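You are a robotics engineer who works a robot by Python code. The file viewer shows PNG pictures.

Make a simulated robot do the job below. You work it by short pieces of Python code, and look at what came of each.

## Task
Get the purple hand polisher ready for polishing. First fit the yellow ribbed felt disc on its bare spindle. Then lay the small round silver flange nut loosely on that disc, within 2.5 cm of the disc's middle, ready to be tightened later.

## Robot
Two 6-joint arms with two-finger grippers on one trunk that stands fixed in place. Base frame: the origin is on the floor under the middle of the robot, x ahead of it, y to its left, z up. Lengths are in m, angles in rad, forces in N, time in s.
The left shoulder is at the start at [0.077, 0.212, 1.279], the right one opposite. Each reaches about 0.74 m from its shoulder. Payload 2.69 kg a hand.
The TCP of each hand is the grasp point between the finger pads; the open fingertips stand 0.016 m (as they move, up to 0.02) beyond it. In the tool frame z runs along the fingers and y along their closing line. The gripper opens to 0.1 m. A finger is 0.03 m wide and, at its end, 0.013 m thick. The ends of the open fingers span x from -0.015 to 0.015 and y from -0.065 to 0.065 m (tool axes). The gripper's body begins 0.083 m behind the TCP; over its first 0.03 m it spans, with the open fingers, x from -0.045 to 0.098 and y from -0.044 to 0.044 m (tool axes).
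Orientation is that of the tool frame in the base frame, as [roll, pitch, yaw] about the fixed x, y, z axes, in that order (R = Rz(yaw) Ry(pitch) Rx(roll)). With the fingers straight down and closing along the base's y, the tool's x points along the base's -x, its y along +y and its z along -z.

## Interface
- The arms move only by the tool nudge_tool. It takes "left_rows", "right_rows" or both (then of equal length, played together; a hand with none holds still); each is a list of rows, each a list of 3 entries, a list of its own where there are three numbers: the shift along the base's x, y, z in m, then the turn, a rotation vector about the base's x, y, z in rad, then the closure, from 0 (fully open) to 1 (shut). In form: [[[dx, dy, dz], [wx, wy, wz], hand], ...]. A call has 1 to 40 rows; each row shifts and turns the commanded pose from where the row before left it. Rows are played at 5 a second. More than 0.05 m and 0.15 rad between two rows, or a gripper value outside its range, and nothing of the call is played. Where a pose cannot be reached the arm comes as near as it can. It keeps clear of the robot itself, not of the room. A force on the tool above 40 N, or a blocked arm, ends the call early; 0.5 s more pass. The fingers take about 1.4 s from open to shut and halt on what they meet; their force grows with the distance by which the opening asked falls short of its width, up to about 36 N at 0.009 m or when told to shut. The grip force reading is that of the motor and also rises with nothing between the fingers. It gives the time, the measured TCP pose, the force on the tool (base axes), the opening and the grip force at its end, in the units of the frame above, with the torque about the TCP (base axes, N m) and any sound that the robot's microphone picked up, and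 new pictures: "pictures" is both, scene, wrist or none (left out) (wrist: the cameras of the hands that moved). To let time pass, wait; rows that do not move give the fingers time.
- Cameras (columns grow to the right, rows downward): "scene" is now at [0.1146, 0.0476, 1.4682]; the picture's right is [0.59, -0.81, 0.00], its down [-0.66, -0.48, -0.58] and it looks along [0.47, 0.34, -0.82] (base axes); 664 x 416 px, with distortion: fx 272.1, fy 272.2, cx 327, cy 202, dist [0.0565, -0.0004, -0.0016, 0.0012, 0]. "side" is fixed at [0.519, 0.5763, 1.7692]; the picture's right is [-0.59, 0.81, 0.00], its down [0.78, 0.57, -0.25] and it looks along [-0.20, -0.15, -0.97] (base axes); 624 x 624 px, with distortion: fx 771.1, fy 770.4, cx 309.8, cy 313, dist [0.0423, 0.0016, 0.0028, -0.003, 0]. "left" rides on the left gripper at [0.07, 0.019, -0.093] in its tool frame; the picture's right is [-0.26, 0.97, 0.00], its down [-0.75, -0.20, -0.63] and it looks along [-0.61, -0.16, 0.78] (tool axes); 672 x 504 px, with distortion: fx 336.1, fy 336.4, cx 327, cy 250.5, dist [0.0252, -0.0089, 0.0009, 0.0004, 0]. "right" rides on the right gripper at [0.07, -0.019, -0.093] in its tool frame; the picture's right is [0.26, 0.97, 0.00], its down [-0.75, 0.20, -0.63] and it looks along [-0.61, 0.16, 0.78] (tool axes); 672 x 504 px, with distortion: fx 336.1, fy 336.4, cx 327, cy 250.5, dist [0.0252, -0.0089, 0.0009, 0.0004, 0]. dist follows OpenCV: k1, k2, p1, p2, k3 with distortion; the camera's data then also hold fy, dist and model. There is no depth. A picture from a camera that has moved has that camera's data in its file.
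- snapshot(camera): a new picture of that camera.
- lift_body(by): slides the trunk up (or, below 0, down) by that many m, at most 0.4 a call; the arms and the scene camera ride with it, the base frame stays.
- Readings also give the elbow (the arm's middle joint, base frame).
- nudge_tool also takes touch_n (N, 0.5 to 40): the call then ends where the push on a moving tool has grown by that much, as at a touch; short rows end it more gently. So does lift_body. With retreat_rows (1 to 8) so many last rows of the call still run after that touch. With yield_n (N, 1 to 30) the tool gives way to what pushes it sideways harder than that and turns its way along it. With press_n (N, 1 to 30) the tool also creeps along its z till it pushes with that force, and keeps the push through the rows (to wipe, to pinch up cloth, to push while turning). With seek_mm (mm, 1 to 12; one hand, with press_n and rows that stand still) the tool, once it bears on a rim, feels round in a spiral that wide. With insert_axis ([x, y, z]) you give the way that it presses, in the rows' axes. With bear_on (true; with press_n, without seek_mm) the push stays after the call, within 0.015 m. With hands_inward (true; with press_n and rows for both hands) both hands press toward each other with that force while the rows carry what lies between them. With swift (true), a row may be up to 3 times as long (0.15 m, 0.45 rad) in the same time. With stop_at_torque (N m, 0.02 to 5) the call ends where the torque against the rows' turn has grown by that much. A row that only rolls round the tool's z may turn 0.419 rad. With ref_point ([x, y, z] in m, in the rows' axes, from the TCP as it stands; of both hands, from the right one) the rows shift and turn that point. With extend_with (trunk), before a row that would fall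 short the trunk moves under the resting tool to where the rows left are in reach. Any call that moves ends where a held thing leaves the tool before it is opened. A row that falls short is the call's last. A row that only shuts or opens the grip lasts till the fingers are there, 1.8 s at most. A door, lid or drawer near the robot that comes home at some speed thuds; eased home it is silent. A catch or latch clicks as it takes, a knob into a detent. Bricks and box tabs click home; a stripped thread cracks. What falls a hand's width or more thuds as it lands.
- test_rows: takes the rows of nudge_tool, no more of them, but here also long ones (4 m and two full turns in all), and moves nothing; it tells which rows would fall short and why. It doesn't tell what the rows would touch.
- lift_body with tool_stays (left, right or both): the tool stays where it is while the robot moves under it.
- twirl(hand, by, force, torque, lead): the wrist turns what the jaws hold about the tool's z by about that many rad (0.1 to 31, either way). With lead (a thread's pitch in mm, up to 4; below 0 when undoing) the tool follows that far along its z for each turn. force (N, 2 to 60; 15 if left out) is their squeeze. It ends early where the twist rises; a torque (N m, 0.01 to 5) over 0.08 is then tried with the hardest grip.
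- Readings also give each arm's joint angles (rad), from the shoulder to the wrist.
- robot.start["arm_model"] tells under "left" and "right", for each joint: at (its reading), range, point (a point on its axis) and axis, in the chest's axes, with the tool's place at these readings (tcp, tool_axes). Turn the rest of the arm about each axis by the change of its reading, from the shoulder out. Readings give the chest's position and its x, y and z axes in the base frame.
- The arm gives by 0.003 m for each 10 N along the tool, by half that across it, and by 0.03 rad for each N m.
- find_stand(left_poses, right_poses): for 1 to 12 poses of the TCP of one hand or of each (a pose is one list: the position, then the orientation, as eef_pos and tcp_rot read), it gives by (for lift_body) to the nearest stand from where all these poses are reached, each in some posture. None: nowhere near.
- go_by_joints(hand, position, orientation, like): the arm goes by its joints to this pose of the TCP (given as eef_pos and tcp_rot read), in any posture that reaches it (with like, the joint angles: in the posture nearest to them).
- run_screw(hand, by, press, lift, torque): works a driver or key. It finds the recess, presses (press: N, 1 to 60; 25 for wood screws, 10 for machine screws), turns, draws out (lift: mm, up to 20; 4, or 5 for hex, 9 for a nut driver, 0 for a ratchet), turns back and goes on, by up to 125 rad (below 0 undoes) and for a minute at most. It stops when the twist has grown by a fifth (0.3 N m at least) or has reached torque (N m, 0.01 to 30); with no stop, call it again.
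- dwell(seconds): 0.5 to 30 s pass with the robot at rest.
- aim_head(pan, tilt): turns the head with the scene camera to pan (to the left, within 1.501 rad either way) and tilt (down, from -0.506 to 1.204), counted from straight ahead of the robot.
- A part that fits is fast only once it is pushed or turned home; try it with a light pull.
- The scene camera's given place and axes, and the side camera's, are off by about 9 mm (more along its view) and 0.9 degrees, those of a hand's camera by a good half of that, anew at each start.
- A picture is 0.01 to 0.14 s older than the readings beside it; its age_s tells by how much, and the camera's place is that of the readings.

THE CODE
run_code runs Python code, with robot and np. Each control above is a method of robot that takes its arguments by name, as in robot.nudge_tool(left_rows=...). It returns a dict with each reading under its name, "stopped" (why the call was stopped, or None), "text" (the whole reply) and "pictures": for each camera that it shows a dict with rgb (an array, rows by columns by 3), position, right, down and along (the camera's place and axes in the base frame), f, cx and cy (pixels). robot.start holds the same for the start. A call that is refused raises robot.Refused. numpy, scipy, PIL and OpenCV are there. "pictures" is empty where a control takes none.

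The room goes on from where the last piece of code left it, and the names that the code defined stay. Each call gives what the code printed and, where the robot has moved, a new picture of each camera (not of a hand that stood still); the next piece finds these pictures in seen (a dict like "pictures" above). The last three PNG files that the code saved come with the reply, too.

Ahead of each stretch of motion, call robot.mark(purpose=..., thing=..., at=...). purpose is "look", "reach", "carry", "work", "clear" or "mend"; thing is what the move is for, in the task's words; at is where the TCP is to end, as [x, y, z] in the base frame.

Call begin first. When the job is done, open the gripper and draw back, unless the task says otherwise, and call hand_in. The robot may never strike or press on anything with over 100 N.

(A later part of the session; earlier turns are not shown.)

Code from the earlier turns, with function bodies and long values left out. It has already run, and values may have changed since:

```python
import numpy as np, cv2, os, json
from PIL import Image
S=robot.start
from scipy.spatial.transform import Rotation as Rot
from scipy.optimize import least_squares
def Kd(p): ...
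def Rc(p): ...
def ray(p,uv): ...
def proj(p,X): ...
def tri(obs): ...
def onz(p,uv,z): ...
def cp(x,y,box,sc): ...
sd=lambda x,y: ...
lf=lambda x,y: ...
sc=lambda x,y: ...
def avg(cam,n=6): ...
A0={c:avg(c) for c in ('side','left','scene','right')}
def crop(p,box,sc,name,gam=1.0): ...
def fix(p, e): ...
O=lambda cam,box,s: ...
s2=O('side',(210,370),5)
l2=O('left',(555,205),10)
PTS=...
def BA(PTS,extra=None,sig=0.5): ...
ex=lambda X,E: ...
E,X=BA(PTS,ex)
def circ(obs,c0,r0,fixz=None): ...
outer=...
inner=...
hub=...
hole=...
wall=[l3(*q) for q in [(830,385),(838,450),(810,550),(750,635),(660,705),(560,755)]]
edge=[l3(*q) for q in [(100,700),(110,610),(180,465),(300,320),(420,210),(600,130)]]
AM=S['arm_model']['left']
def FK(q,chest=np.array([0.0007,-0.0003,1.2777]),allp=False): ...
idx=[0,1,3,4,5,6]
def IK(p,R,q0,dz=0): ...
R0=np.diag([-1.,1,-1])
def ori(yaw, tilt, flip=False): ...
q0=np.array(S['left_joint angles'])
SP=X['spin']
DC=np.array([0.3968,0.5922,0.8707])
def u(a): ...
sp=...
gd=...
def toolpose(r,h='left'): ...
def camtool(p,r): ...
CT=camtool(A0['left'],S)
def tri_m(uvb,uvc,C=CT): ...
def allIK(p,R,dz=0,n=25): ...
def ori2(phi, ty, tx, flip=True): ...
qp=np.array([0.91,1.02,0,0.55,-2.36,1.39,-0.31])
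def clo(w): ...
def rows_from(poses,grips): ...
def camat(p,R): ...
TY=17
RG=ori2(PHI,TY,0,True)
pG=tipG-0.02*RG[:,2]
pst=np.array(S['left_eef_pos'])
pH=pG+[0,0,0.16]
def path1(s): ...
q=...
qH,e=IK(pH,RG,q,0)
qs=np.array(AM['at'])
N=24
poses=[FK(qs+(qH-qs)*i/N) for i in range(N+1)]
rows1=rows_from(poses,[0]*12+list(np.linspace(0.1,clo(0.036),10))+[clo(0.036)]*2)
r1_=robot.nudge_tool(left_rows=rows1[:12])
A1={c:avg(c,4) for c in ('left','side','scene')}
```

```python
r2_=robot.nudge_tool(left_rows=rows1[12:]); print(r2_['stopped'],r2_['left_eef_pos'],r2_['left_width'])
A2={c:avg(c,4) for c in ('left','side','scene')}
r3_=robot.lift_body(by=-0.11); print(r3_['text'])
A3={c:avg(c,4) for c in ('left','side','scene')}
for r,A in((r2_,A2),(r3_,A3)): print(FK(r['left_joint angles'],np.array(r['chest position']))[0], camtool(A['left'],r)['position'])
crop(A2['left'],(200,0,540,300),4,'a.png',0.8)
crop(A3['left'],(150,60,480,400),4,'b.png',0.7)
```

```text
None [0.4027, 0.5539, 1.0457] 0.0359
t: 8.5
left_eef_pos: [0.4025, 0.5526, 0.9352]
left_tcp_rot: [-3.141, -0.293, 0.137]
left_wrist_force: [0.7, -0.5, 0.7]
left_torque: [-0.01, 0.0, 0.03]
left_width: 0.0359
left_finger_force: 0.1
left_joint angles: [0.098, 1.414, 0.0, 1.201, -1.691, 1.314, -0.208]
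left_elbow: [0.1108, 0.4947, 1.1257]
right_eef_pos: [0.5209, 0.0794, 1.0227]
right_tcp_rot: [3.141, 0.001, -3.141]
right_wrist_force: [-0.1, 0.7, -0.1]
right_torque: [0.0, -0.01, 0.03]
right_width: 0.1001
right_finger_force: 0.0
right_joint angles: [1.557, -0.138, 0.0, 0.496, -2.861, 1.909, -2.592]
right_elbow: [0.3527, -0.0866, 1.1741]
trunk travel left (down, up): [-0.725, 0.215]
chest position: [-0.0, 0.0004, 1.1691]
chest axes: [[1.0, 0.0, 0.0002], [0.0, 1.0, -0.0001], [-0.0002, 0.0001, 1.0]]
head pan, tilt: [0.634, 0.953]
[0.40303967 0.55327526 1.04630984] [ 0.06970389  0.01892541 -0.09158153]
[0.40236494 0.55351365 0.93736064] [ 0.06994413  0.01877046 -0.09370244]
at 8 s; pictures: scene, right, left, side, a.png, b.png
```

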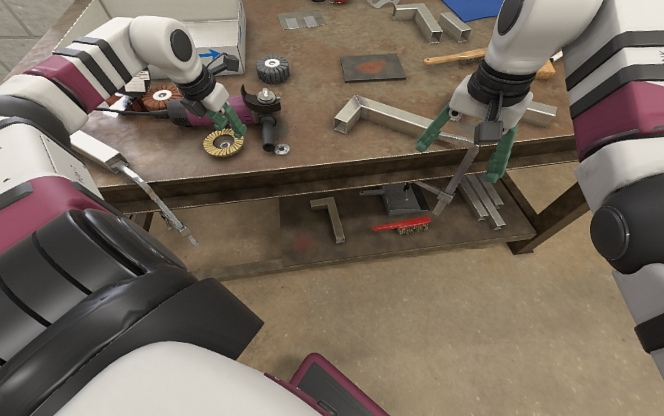

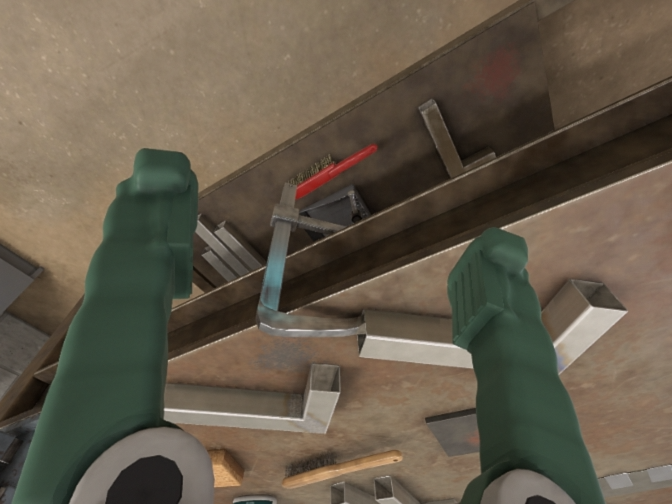

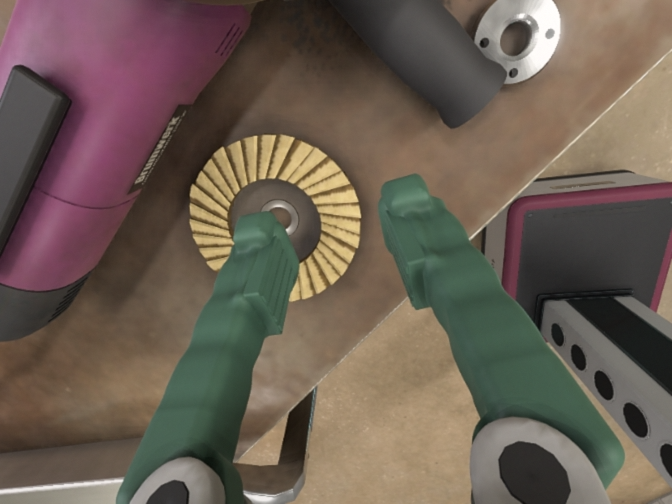

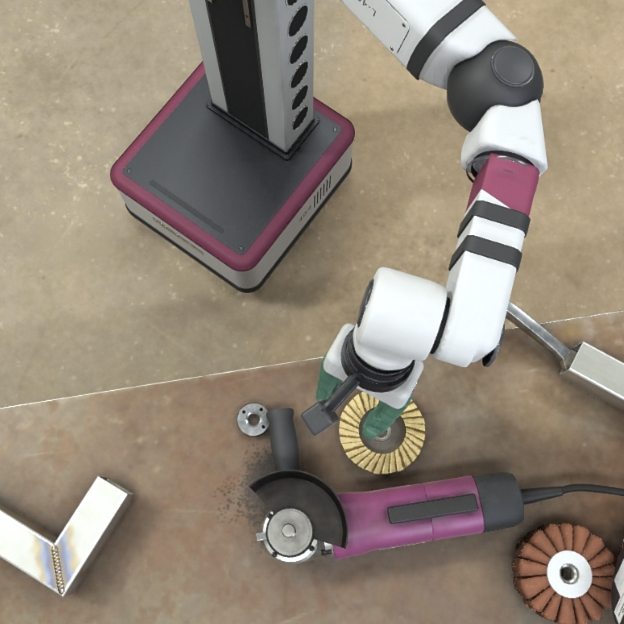

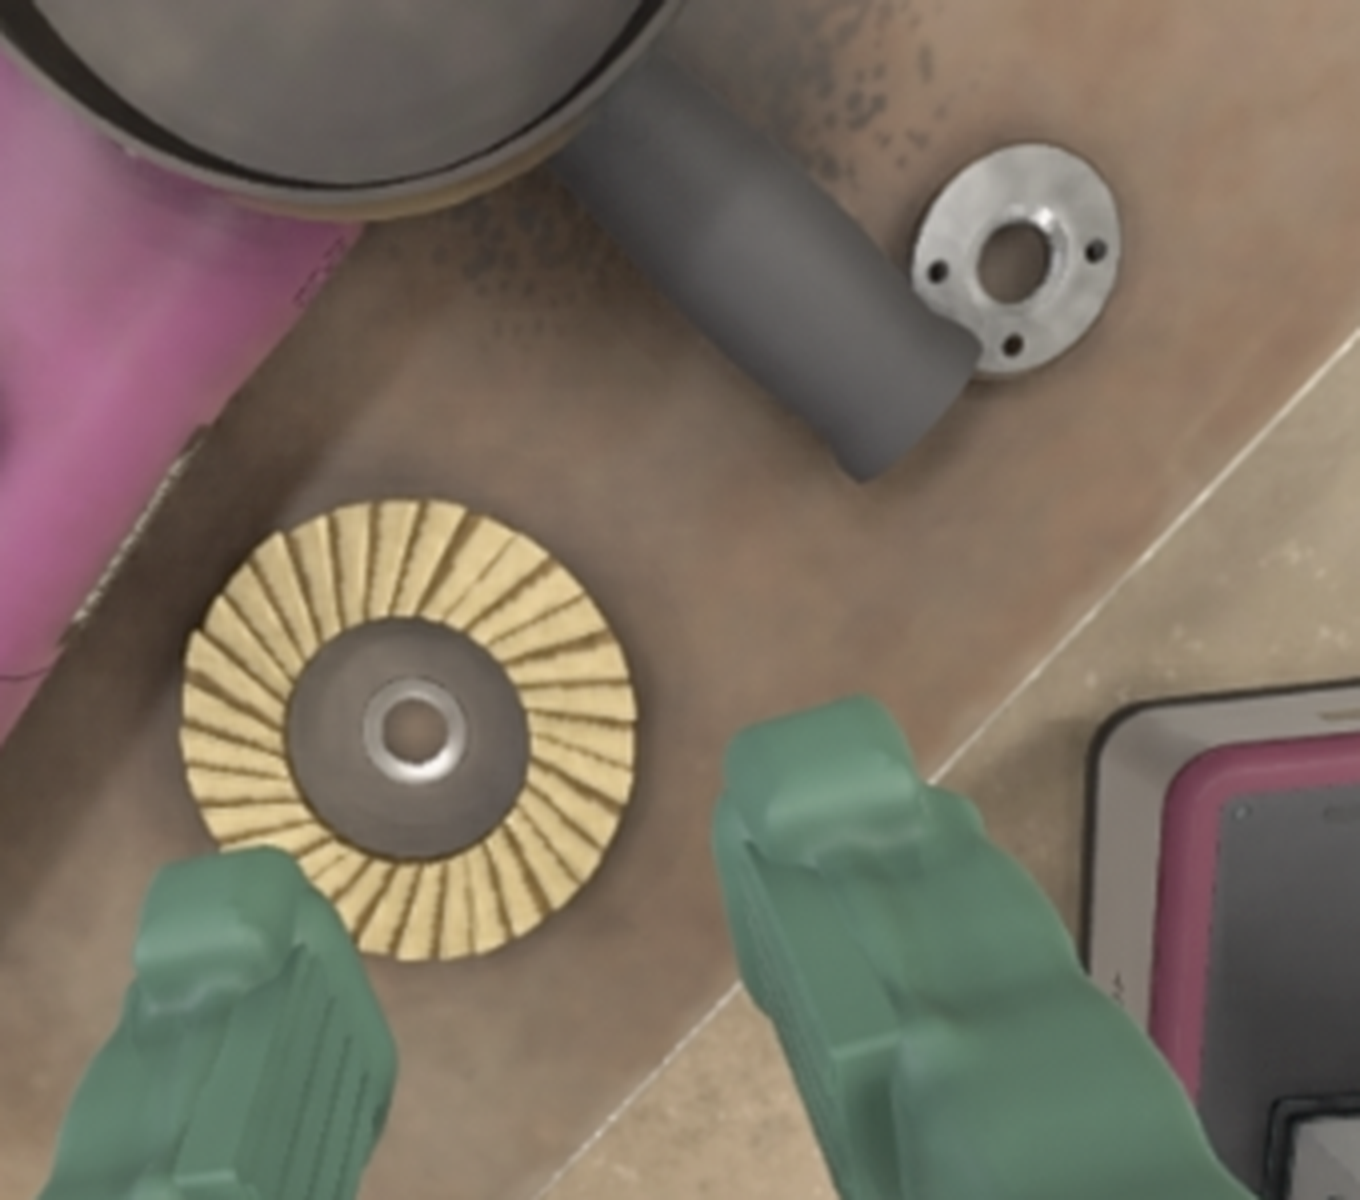

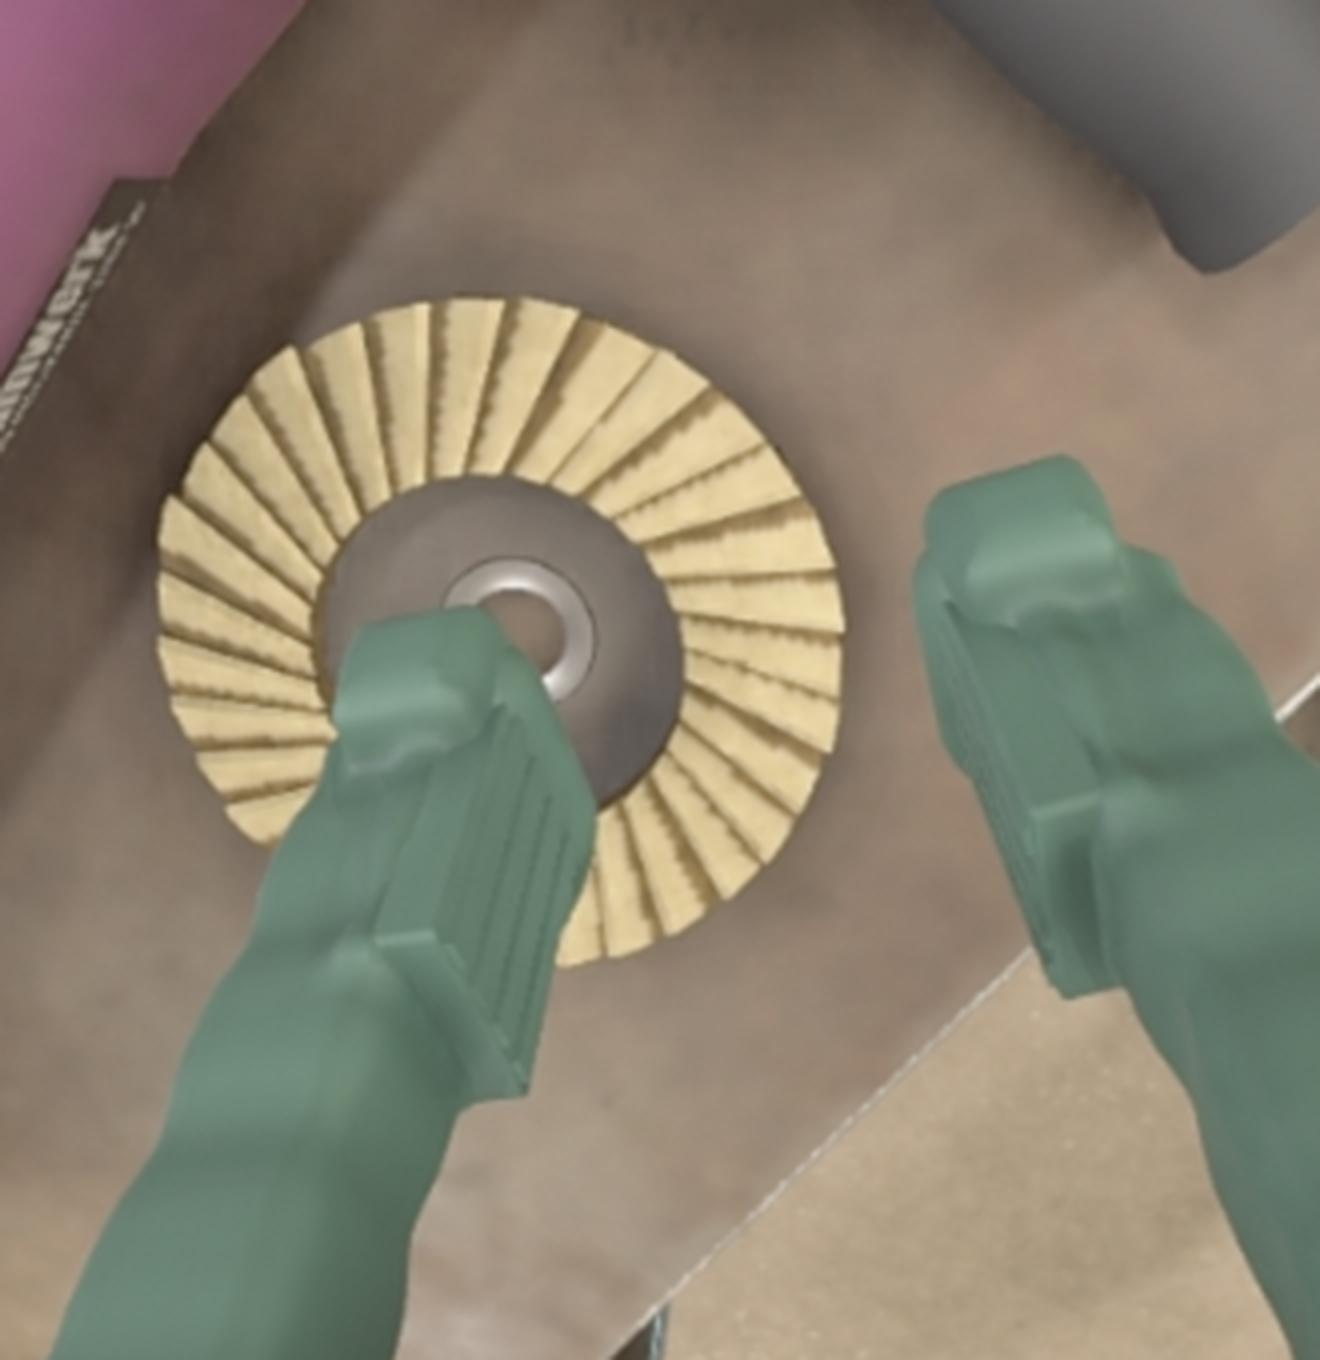

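```python
crop(A3['left'],(420,0,580,140),8,'a.png',0.8)
crop(A1['left'],(90,120,230,230),8,'b.png',0.8)
crop(A3['scene'],(190,60,370,175),7,'c.png',0.8)
```

```text
at 8 s; pictures: a.png, b.png, c.png
```

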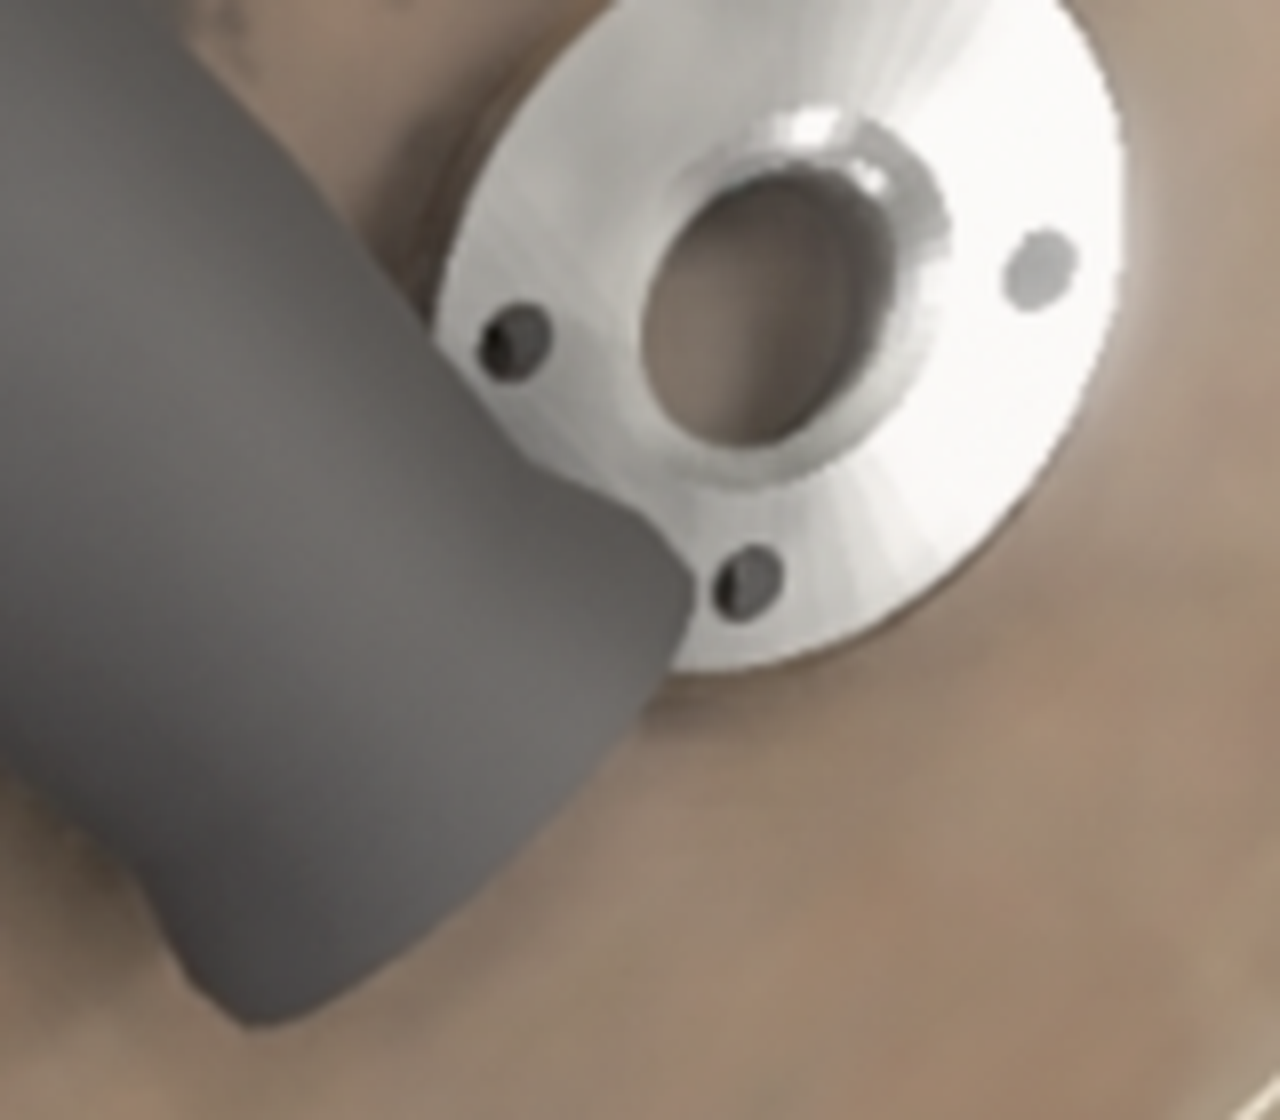

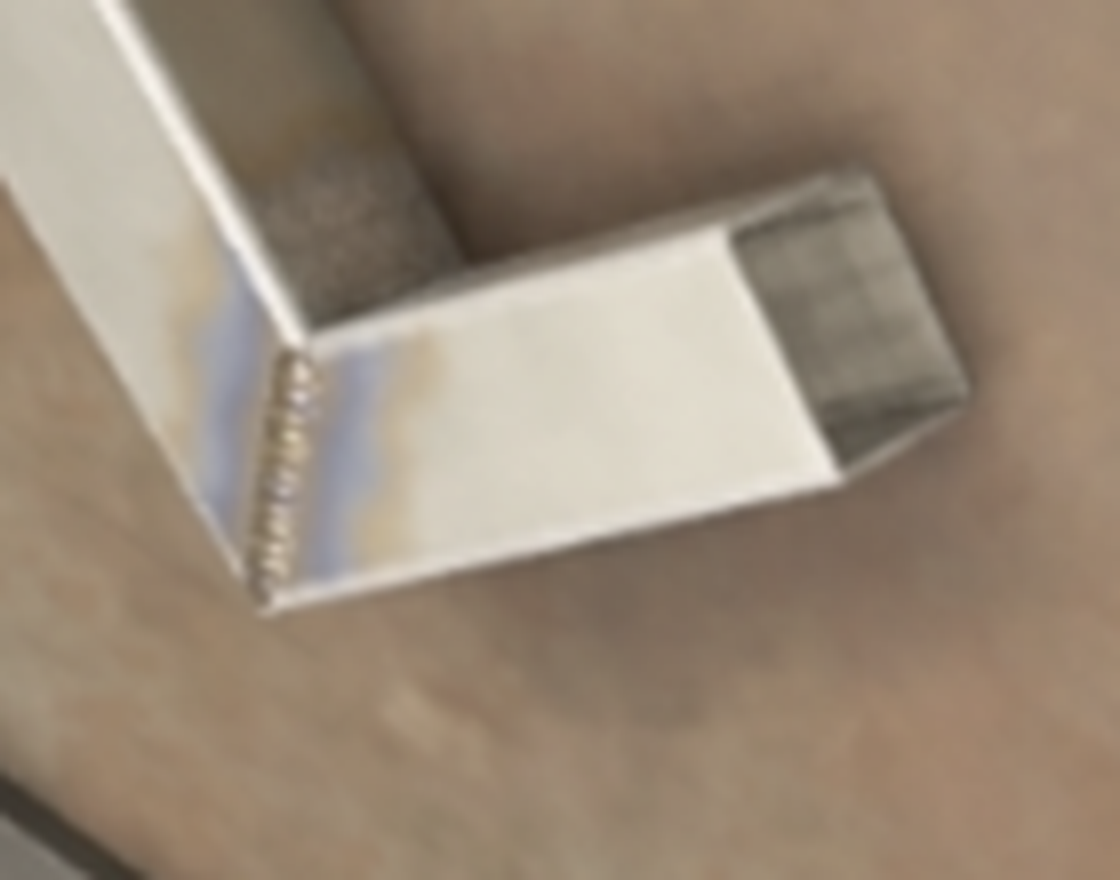

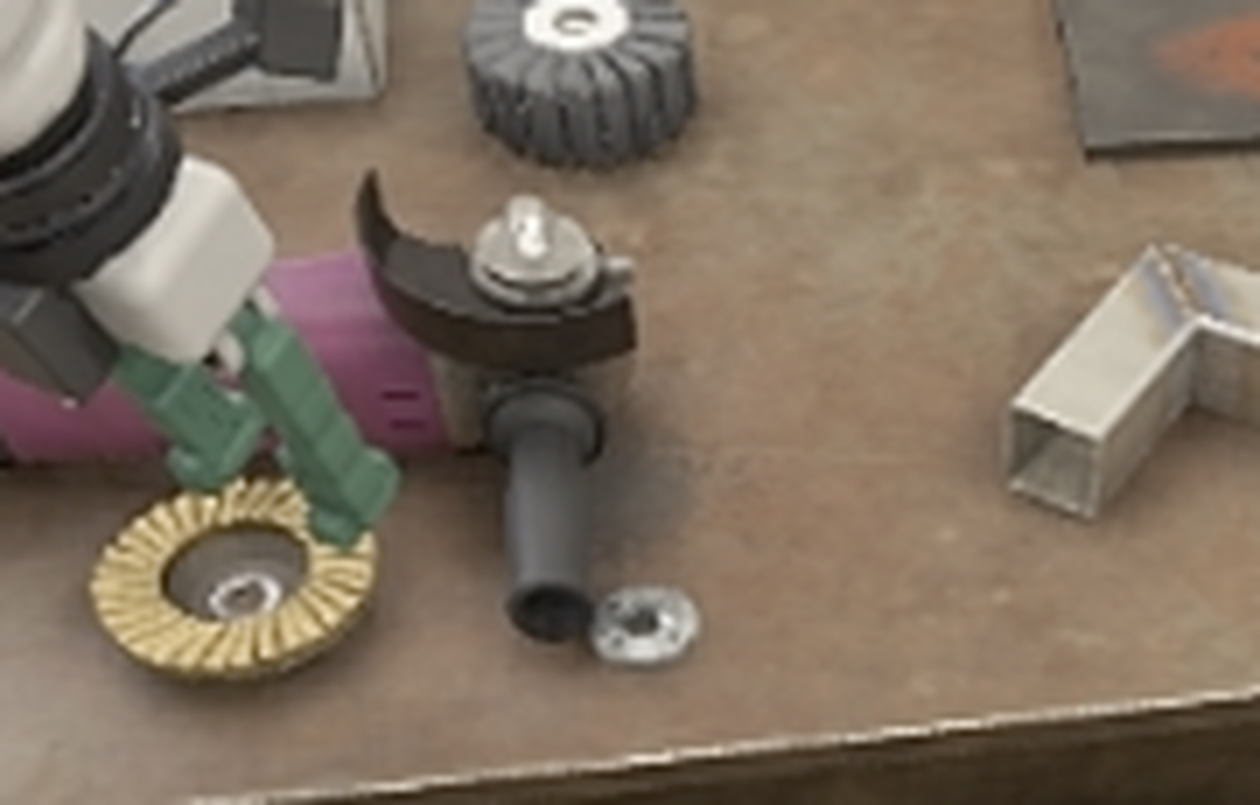

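```python
def OO(A,cam,box,s): return lambda x,y:(cam,A[cam],cp(x,y,box,s))
a1=OO(A1,'left',(190,160),5); a1t=OO(A1,'left',(90,120),8); a2=OO(A2,'left',(200,0),4); a3=OO(A3,'left',(150,60),4); a3n=OO(A3,'left',(420,0),8); a3s=OO(A3,'scene',(190,60),7); sn=OO(A0,'side',(228,392),13)
PTS['T1']+=[a1t(724,229),a3s(1102,432)]; PTS['T2']+=[a1t(843,482),a3s(1013,402)]; PTS['T3']+=[a1t(305,338),a3s(1199,320)]; PTS['T4']+=[a1t(266,614)]
PTS['B1']+=[a1t(862,163),a3s(1093,518)];PTS['B2']+=[a1t(973,398),a3s(1008,488)]
PTS['spin']+=[a1(393,783),a3s(527,207)]; PTS['flange']+=[a1(420,742)]
PTS['hole']+=[a1(1032,638),a2(416,731),a3(518,635),a3s(243,596)]
PTS['nut']+=[a1(683,229),a3s(645,622)]
PTS['guard']+=[a1(513,965),a3s(373,170)]
PTS['guard2']=[a1(378,578),s2(197,583)]
PTS['h1']=[sn(205,259),a1(671,179),a2(1096,251),a3n(1040,270)]
PTS['h2']=[sn(432,228),a1(736,229),a2(1013,345),a3n(748,583)]
PTS['h3']=[sn(459,452),a1(689,285),a2(937,271),a3n(516,342)]
PTS['wheel']+=[a3s(576,18)]
# nominal camera in the tool frame
Rm=Rot.from_matrix([Rc(camtool(A['left'],r)) for A,r in((A0,S),(A1,r1_),(A2,r2_),(A3,r3_))]).mean().as_matrix()
CT=dict(CT); CT['position']=np.array([0.07,0.019,-0.093]); CT['right'],CT['down'],CT['along']=Rm.T
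def tcp_cam(p):
    U,_,Vt=np.linalg.svd(Rc(p)); R=U@Vt@Rm.T; return p['position']-R@CT['position'],R
fb=lambda x,y:cp(x,y,(455,140),6); fc=lambda x,y:cp(x,y,(130,220),7); f3=lambda x,y:cp(x,y,(150,60),4)
FING=[[fb(150,660),fc(487,610),fb(145,960),fc(692,865)],[f3(1035,810),f3(437,932),f3(1068,997),f3(528,1092)]]
def fing(E):
    C=fix(CT,E['left']); r=[];out=[]
    for F in FING:
        A=[];b=[]
        for uv,sg in zip(F,[(1,1,1),(1,-1,1),(-1,1,1),(-1,-1,1)]):
            o,v=ray(C,uv); M=np.eye(3)-np.outer(v,v); A.append(M*np.array(sg)); b.append(M@o)
        A=np.vstack(A);b=np.concatenate(b); x=np.linalg.lstsq(A,b,rcond=None)[0]; r+=list((A@x-b)/0.0002); out.append(x)
    r.append((out[0][0]-out[1][0])/0.0002)
    return r,out
ex2=lambda X,E:ex(X,E)+fing(E)[0]+[(X[a][2]-X[b][2])/0.0003 for a,b in[('h1','h2'),('h1','h3')]]
E,X=BA(PTS,ex2,0.6)
print(fing(E)[1],np.round(fing(E)[0],1)); print(fix(CT,E['left'])['position'])
for A in(A0,A1,A2,A3): print(np.round(tcp_cam(A['left'])[0],4))
```

```text
side [-0.0008  0.0006  0.0035 -0.0074  0.0051  0.0026]
scene [-0.0029 -0.0027  0.0156  0.005  -0.0035 -0.0058]
left [-0.0042 -0.0042 -0.0038  0.0041  0.0027  0.0046]
right [-0.002  -0.0027  0.0024  0.0031 -0.0041 -0.0031]
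T1 [0.6246 0.3668 0.8871] [0.0013 0.0008 0.0028] [(-0.3, 0.3), (-0.5, -0.3), (-0.2, -0.2), (0.2, 0.0), (-0.1, 0.1), (-0.5, 0.7)]
T2 [0.6206 0.4047 0.8871] [0.0013 0.0007 0.0028] [(-0.6, -0.4), (0.2, 0.3), (0.2, 0.1), (-0.0, -0.7), (-0.3, -0.5), (-0.4, 0.2)]
T3 [0.7062 0.3747 0.887 ] [0.0016 0.0009 0.0028] [(-0.0, -0.0), (-0.1, 0.5), (0.3, -0.0), (0.3, 0.1), (0.0, 0.1)]
T4 [0.7408 0.4177 0.887 ] [0.0017 0.001  0.0028] [(-0.0, -0.1), (0.2, 0.1), (-0.9, 0.1), (-0.3, -0.1)]
B1 [0.6246 0.3667 0.8497] [0.0013 0.0008 0.0029] [(-0.0, -0.8), (0.3, 0.1), (-1.0, -0.0), (0.5, 0.6), (0.0, -0.3)]
B2 [0.6206 0.4042 0.8494] [0.0013 0.0007 0.0029] [(0.8, 0.1), (0.2, -0.2), (-0.2, -0.6), (0.5, 0.6), (-0.3, -0.1), (0.2, -0.6)]
P1 [0.9557 0.3588 0.855 ] [0.0059 0.0021 0.0046] [(0.2, -0.0), (0.1, 0.1), (-0.0, -0.2)]
P2 [1.0697 0.4581 0.855 ] [0.0072 0.0034 0.0046] [(-0.0, 0.2), (0.0, 0.1)]
spin [0.5465 0.5727 0.9408] [0.001  0.0008 0.0027] [(0.6, -0.6), (0.2, 0.4), (0.3, 0.3), (-0.3, -0.0), (-0.2, -0.1)]
flange [0.5464 0.5731 0.9246] [0.001  0.0008 0.0028] [(-0.4, -0.3), (-0.1, -0.8), (0.1, -0.7), (-0.7, 0.1)]
hole [0.3952 0.5935 0.8508] [0.0006 0.0005 0.0028] [(0.3, -0.4), (0.1, -0.0), (0.4, -0.0), (-0.3, 0.3), (0.5, 0.5), (-0.1, -0.4), (0.4, 0.1)]
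nut [0.4725 0.4643 0.8531] [0.0009 0.0007 0.003 ] [(0.1, -0.1), (0.0, 0.3), (-0.4, 0.1), (-0.2, 0.2)]
wheel [0.7187 0.7202 0.8899] [0.0072 0.006  0.0058] [(0.1, 0.1), (0.1, 0.1), (-0.0, 0.2)]
guard [0.5255 0.6294 0.9454] [0.001  0.0009 0.0027] [(0.3, -0.3), (-0.2, -0.0), (-0.3, -0.6), (-0.2, -0.6)]
guard2 [0.5351 0.5129 0.9363] [0.001  0.0008 0.0029] [(0.0, 0.0), (-0.0, 0.0)]
h1 [0.4726 0.4498 0.8548] [0.0007 0.0004 0.0027] [(0.1, 0.2), (-0.5, -0.1), (0.6, 0.4), (-0.3, -0.0)]
h2 [0.4583 0.4646 0.8548] [0.0007 0.0004 0.0027] [(-0.1, 0.1), (-0.5, 0.2), (0.7, 0.4), (-0.3, -0.1)]
h3 [0.473  0.4789 0.8548] [0.0007 0.0004 0.0027] [(0.1, 0.3), (-0.3, 0.1), (0.9, 0.5), (-0.3, -0.1)]
[array([ 0.01009333,  0.04210938, -0.02167245]), array([ 0.01016632,  0.02281926, -0.02099018])] [-0.5  0.7 -0.7  0.1  1.6  1.5  0.2  1.  -0.1 -0.6  0.1 -0.6 -0.3 -0.1
 -0.2  0.6 -0.6  0.2  0.1 -1.4  0.2  0.2 -0.8 -0.2 -0.4]
[ 0.07657314  0.01639499 -0.09327441]
[0.2429 0.2927 1.1558]
[0.3794 0.3699 1.1318]
[0.4026 0.5541 1.0443]
[0.4024 0.553  0.9358]
at 8 s; pictures: none, as the robot has not moved
```

```python
CL=fix(CT,E['left'])
outer2=[a3(*q) for q in [(470,296),(580,312),(710,385),(800,498),(845,632),(830,752),(768,863),(665,937),(560,967),(228,808),(160,640),(170,495),(210,441),(295,345),(362,322)]]+[a2(*q) for q in [(420,499),(550,558),(620,655),(637,720),(610,835),(515,937),(420,961),(195,800),(181,720),(193,632),(283,531)]]+[a1(*q) for q in [(1225,670),(1190,750),(1080,810),(940,797),(870,740),(843,655),(880,570),(980,513),(1080,523),(1190,590)]]
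inner2=[a3(*q) for q in [(470,474),(550,484),(640,543),(683,640),(680,720),(620,802),(315,660),(320,580),(380,503)]]+[a2(*q) for q in [(410,615),(500,660),(530,735),(500,825),(415,861),(320,825),(284,735),(320,645)]]+[a1(*q) for q in [(1030,588),(1132,670),(1090,735),(1030,747),(960,720),(930,660),(960,603)]]
hub2=[a3(*q) for q in [(515,557),(570,580),(596,640),(560,703),(445,605),(470,570)]]+[a2(*q) for q in [(414,677),(468,732),(416,785),(363,730)]]+[a1(*q) for q in [(1032,604),(1076,640),(1032,674),(989,638)]]
hole2=[a3(*q) for q in [(515,589),(550,602),(566,640),(545,677),(480,603)]]+[a2(*q) for q in [(414,698),(446,731),(414,763),(382,731)]]
for n,o,r in [('outer',outer+outer2,.05),('inner',inner+inner2,.027),('hub',hub+hub2,.011),('hole',hole+hole2,.007)]: print(n,circ(o,X['hole'],r))
print('wall bottom',circ(wall+inner[13:],X['hole'],.027)); print('rim bottom',circ(edge+outer[16:],X['hole'],.05))
print('spindle',circ(sp,X['spin'],.007))
gd2=[a2(*q) for q in [(0,52),(130,152),(340,202),(500,165),(600,100),(680,5)]]+[a1(*q) for q in [(378,578),(480,615),(570,700),(620,810),(590,900),(513,965)]]
print('guard',circ(gd+gd2,X['spin'],.06))
nuto=[a3n(*q) for q in [(615,0),(500,140),(435,320),(680,672),(850,635),(1010,510),(1110,320),(1122,150),(1060,0)]]+[a2(*q) for q in [(1035,142),(1120,230),(1080,335),(1000,375),(913,270),(950,180)]]+[sn(*q) for q in [(335,145),(120,360),(330,575),(180,510),(185,205),(480,190)]]
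nuth=[a3n(*q) for q in [(790,168),(895,260),(840,385),(745,450),(640,340),(690,215)]]+[a2(*q) for q in [(1018,222),(1050,258),(1012,303),(977,265)]]+[sn(*q) for q in [(335,283),(415,357),(335,435),(257,357)]]
nutc=[a3n(*q) for q in [(820,108),(950,230),(900,380),(745,492),(680,180)]]+[sn(*q) for q in [(335,258),(440,357),(335,462),(228,357)]]
for n,o,r in [('nut outer',nuto,.02),('nut hole',nuth,.007),('nut chamfer',nutc,.009)]: print(n,circ(o,X['nut'],r))
for n,b,c in [('bump rear in',(946,600),(503,703)),('bump out tip',(1072,458),(352,622)),('bump in tip',(930,500),(482,606)),('pad far tip',(965,770),(596,815)),('pad near tip',(915,575),(515,648))]:
    print(n,tri_m(f3(*b),f3(*c),CL))
for n,b,c in [('bump rear in',(135,315),(493,250)),('bump out tip',(425,115),(205,175)),('bump in tip',(155,140),(415,100)),('pad far tip',(92,560),(692,450)),('pad near tip',(95,255),(500,163))]:
    print(n,tri_m(fb(*b),fc(*c),CL))
```

```text
outer (array([0.3953, 0.5935, 0.8649, 0.0501]), np.float64(0.00088))
inner (array([0.3954, 0.5935, 0.8645, 0.0274]), np.float64(0.00056))
hub (array([0.3952, 0.5934, 0.8509, 0.012 ]), np.float64(0.00036))
hole (array([0.3952, 0.5936, 0.8502, 0.0074]), np.float64(0.00046))
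wall bottom (array([0.3952, 0.5931, 0.8603, 0.0276]), np.float64(0.00078))
rim bottom (array([0.3944, 0.5934, 0.8593, 0.0502]), np.float64(0.00047))
spindle (array([0.5465, 0.5719, 0.9415, 0.0067]), np.float64(0.00045))
guard (array([0.5496, 0.5728, 0.9395, 0.0637]), np.float64(0.00136))
nut outer (array([0.4727, 0.4648, 0.8552, 0.0193]), np.float64(0.00036))
nut hole (array([0.4727, 0.4649, 0.8545, 0.0069]), np.float64(0.00031))
nut chamfer (array([0.4728, 0.4646, 0.8556, 0.0094]), np.float64(0.00027))
bump rear in (array([0.0106, 0.0206, 0.0072]), np.float64(0.0001))
bump out tip (array([0.0182, 0.0335, 0.0139]), np.float64(0.0004))
bump in tip (array([0.0169, 0.0211, 0.0141]), np.float64(0.0001))
pad far tip (array([-0.0127,  0.0195,  0.0144]), np.float64(0.0016))
pad near tip (array([0.0136, 0.0184, 0.0095]), np.float64(0.0009))
bump rear in (array([0.011 , 0.0503, 0.0048]), np.float64(0.0001))
bump out tip (array([0.0156, 0.0673, 0.0111]), np.float64(0.0001))
bump in tip (array([0.0176, 0.0533, 0.011 ]), np.float64(0.0002))
pad far tip (array([-0.0094,  0.0494,  0.0094]), np.float64(0.0002))
pad near tip (array([0.014 , 0.049 , 0.0076]), np.float64(0.0003))
at 8 s; pictures: none, as the robot has not moved
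```

```python
def onplane(p,uv,c,n):
    o,v=ray(p,uv); return o+v*((c-o)@n)/(v@n)
def nrm(a,b): n=np.array([a,b,1.]); return n/np.linalg.norm(n)
def circ3(obs,c0,r0):
    Ps=[(fix(p,E[c]),uv) for c,p,uv in obs]
    def res(x):
        n=nrm(x[4],x[5]); return [np.linalg.norm(onplane(p,uv,x[:3],n)-x[:3])-x[3] for p,uv in Ps]
    s=least_squares(res,np.r_[c0,r0,0,0],x_scale=[.001]*4+[.02]*2); sd=np.sqrt(np.diag(np.linalg.inv(s.jac.T@s.jac)))*np.std(s.fun)
    return np.round(s.x,4),np.round(sd,4),np.round(np.std(s.fun),5)
print('guard',circ3(gd+gd2,X['spin'],.06))
fl=[l2(*q) for q in [(262,715),(290,780),(370,800),(440,797),(600,705),(635,640),(590,580),(500,566),(400,590),(310,645)]]+[s2(*q) for q in [(398,692),(480,725),(512,808),(480,892),(398,928),(318,893),(285,808),(318,727)]]+[a1(*q) for q in [(338,722),(370,680),(420,676),(470,705),(498,760),(475,800),(430,810),(360,775)]]
print('flange',circ3(fl,X['flange'],.024))
print('disc',circ3(outer+outer2,X['hole']+[0,0,.014],.05))
F=lambda o:(fix(o[1],E[o[0]]),o[2])
for n in('spin','flange'): print(n,tri([F(o) for o in PTS[n]]))
print('handle end',tri([F(a1(778,322)),F(a3s(551,610))]), 'handle root', tri([F(a1(570,555)),F(a3s(545,425))]))
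crop(A0['side'],(245,480,345,580),11,'a.png',1.0)
crop(A1['left'],(245,260,325,360),12,'b.png',0.8)
```

```text
guard (array([ 0.5465,  0.5724,  0.9422,  0.061 , -0.0311, -0.0682]), array([0.0009, 0.0004, 0.0011, 0.0006, 0.0237, 0.0116]), np.float64(0.00083))
flange (array([ 0.5469,  0.5736,  0.925 ,  0.0227,  0.0429, -0.008 ]), array([0.0005, 0.0004, 0.0005, 0.0003, 0.02  , 0.0217]), np.float64(0.0011))
disc (array([ 0.3952,  0.5934,  0.8649,  0.05  , -0.0135, -0.0068]), array([0.0002, 0.0002, 0.0003, 0.0001, 0.0082, 0.0083]), np.float64(0.00085))
spin (array([0.54613464, 0.57218336, 0.94156704]), [array([ 0.6, -0.3]), array([-0.1, -0.2]), array([0.3, 0.3]), array([-0.4,  0.1]), array([-0.2, -0.2])])
flange (array([0.54651775, 0.5737748 , 0.92342092]), [array([-0.5, -1. ]), array([ 0.3, -0.4]), array([ 0.1, -0.5]), array([-0.3, -0.2])])
handle end (array([0.44769418, 0.48459723, 0.86674439]), [array([-0.2, -0.1]), array([-0.1, -0. ])]) handle root (array([0.51199517, 0.54548352, 0.87889853]), [array([0., 0.]), array([0., 0.])])
at 8 s; pictures: a.png, b.png
```

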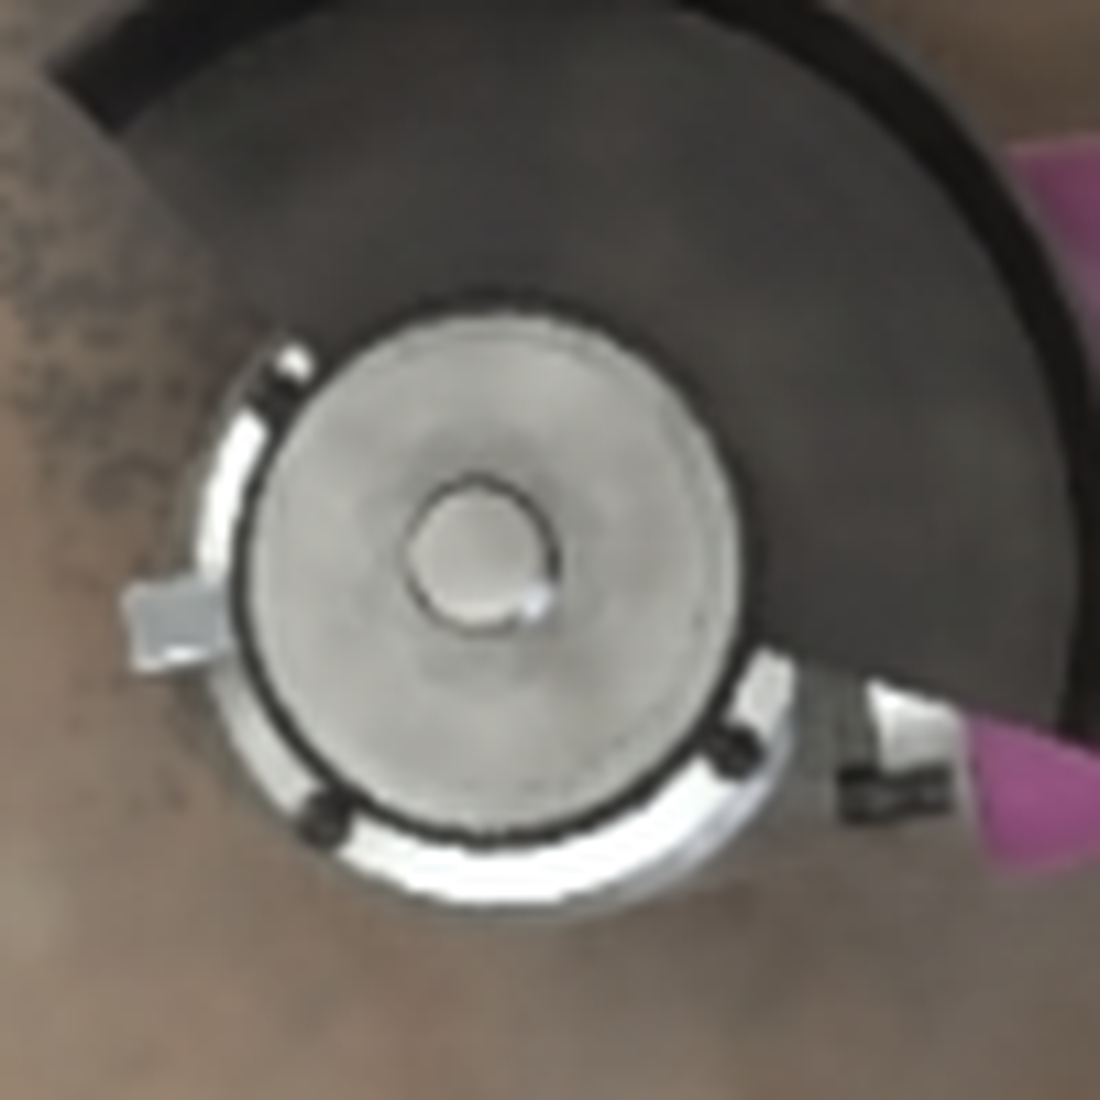

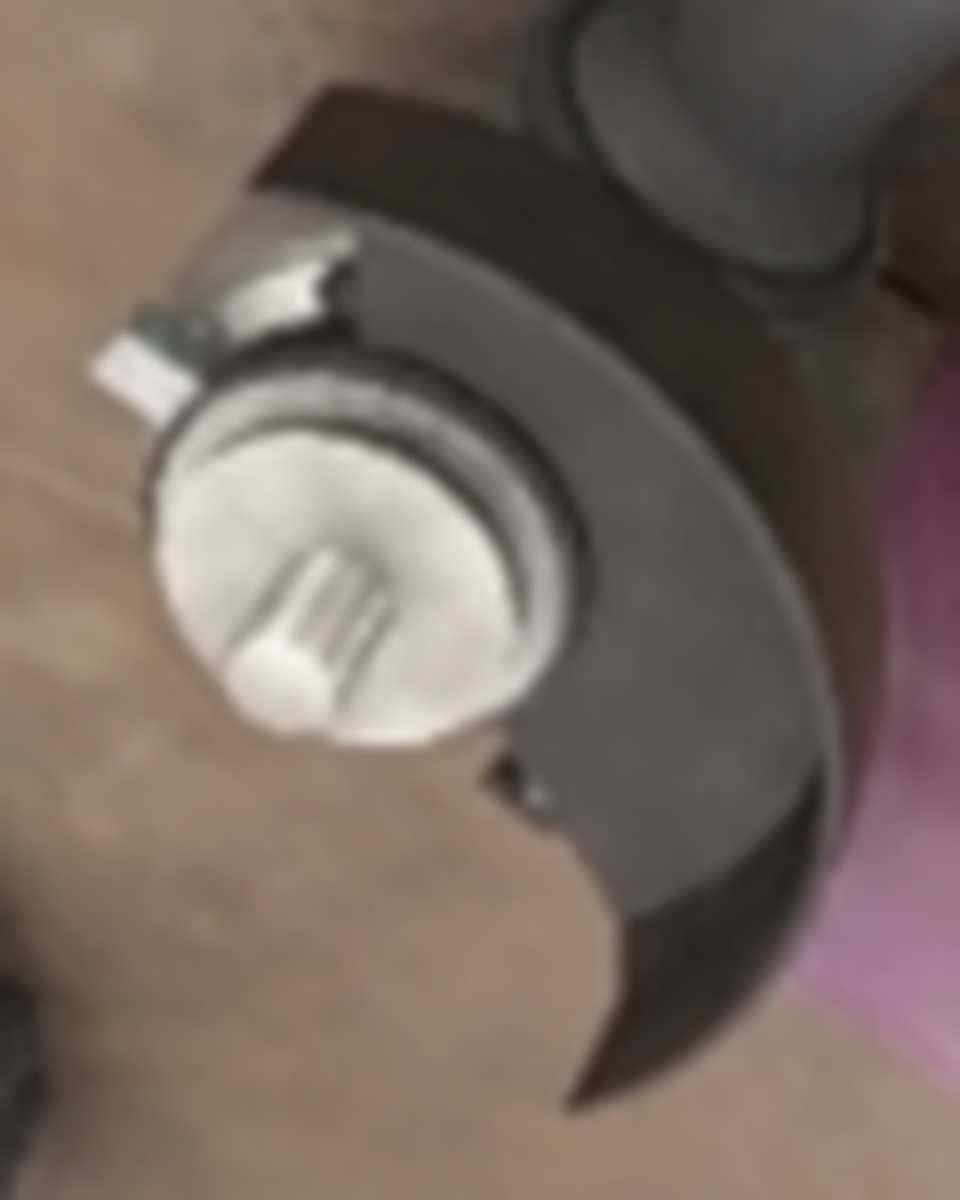

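```python
DC=np.array([0.3953,0.5935,0.8647])
def line(pa,Ra,pb,Rb,n):
    rv=Rot.from_matrix(Rb@Ra.T).as_rotvec()
    return [(pa+(pb-pa)*s,Rot.from_rotvec(rv*s).as_matrix()@Ra) for s in np.linspace(0,1,n+1)]
TY=12; RG=ori2(-82,TY,0,True)
tipc=DC+0.0383*u(-82)+0.001*u(8); tipc[2]=0.8607
pG=tipc-0.0165*RG[:,2]; print(pG)
pc,Rcur=tcp_cam(A3['left'])
# reach check at the spindle
nS=nrm(-0.05,-0.08); Rt=Rot.align_vectors([nS],[[0,0,1]])[0].as_matrix()
for ph in(-72,-76):
  for h in (0.04,0):
    Rz=Rot.from_euler('z',np.radians(ph+82)).as_matrix()
    pp=X['flange']+nS*(0.0157+h)+Rt@Rz@(pG-DC); print(ph,h,pp,IK(pp,Rt@Rz@RG,qp,-0.11))
mid=pG+[0,0,0.014]
robot.mark(purpose='reach',thing='yellow ribbed felt disc',at=pG.tolist())
ps=line(pc,Rcur,mid,RG,3)+line(mid,RG,pG,RG,3)[1:]
r4_=robot.nudge_tool(left_rows=rows_from(ps,[clo(0.036)]*6)); print(r4_['stopped'],r4_['left_eef_pos'],r4_['left_wrist_force'])
A4={c:avg(c,4) for c in ('left','side','scene')}
print(tcp_cam(A4['left'])[0])
def circpts(c,r,n=np.array([0,0,1.]),k=60):
    a=np.cross(n,[1,0,0]);a/=np.linalg.norm(a);b=np.cross(n,a); t=np.linspace(0,2*np.pi,k,endpoint=False)
    return np.array(c)+r*(np.outer(np.cos(t),a)+np.outer(np.sin(t),b))
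def show(A,cam,box,s,name,pts=None,gam=0.8):
    crop(A[cam],box,s,name,gam)
    if pts is not None:
        im=np.array(Image.open(name)); uv=proj(fix(A[cam],E[cam]),pts)
        for x,y in uv: cv2.circle(im,(int((x+.5-box[0])*s),int((y+.5-box[1])*s)),2,(255,0,0),-1)
        Image.fromarray(im).save(name)
dp=np.vstack([circpts(DC,.05),circpts(DC,.0274)])
show(A4,'left',(90,80,480,420),3,'a.png',dp); show(A4,'scene',(190,105,270,175),14,'b.png')
```

```text
[0.39822344 0.55523447 0.87683944]
-72 0.04 [0.55264941 0.53065664 0.98965259] (array([ 0.98657509,  1.02279576,  0.        ,  0.59772365, -2.50272596,
        1.57048886, -0.22170864]), np.float64(2.605022765011678e-11))
-72 0 [0.55464057 0.5338425  0.94982941] (array([ 0.94527731,  0.98559296,  0.        ,  0.52669077, -2.49857097,
        1.46098083, -0.24635672]), np.float64(6.048728489102603e-13))
-76 0.04 [0.5500373  0.53008988 0.98947664] (array([ 0.97135173,  1.03125734,  0.        ,  0.61193364, -2.47554773,
        1.57714315, -0.28919319]), np.float64(1.5383867641232466e-10))
-76 0 [0.55202846 0.53327574 0.94965346] (array([ 0.92876083,  0.99356985,  0.        ,  0.54363327, -2.47158662,
        1.46924422, -0.31474476]), np.float64(2.2691473743109616e-14))
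None [0.398, 0.5562, 0.8767] [-0.2, 0.1, 0.2]
[0.39799718 0.55694878 0.87595688]
at 10 s; pictures: scene, left, side, a.png, b.png
```

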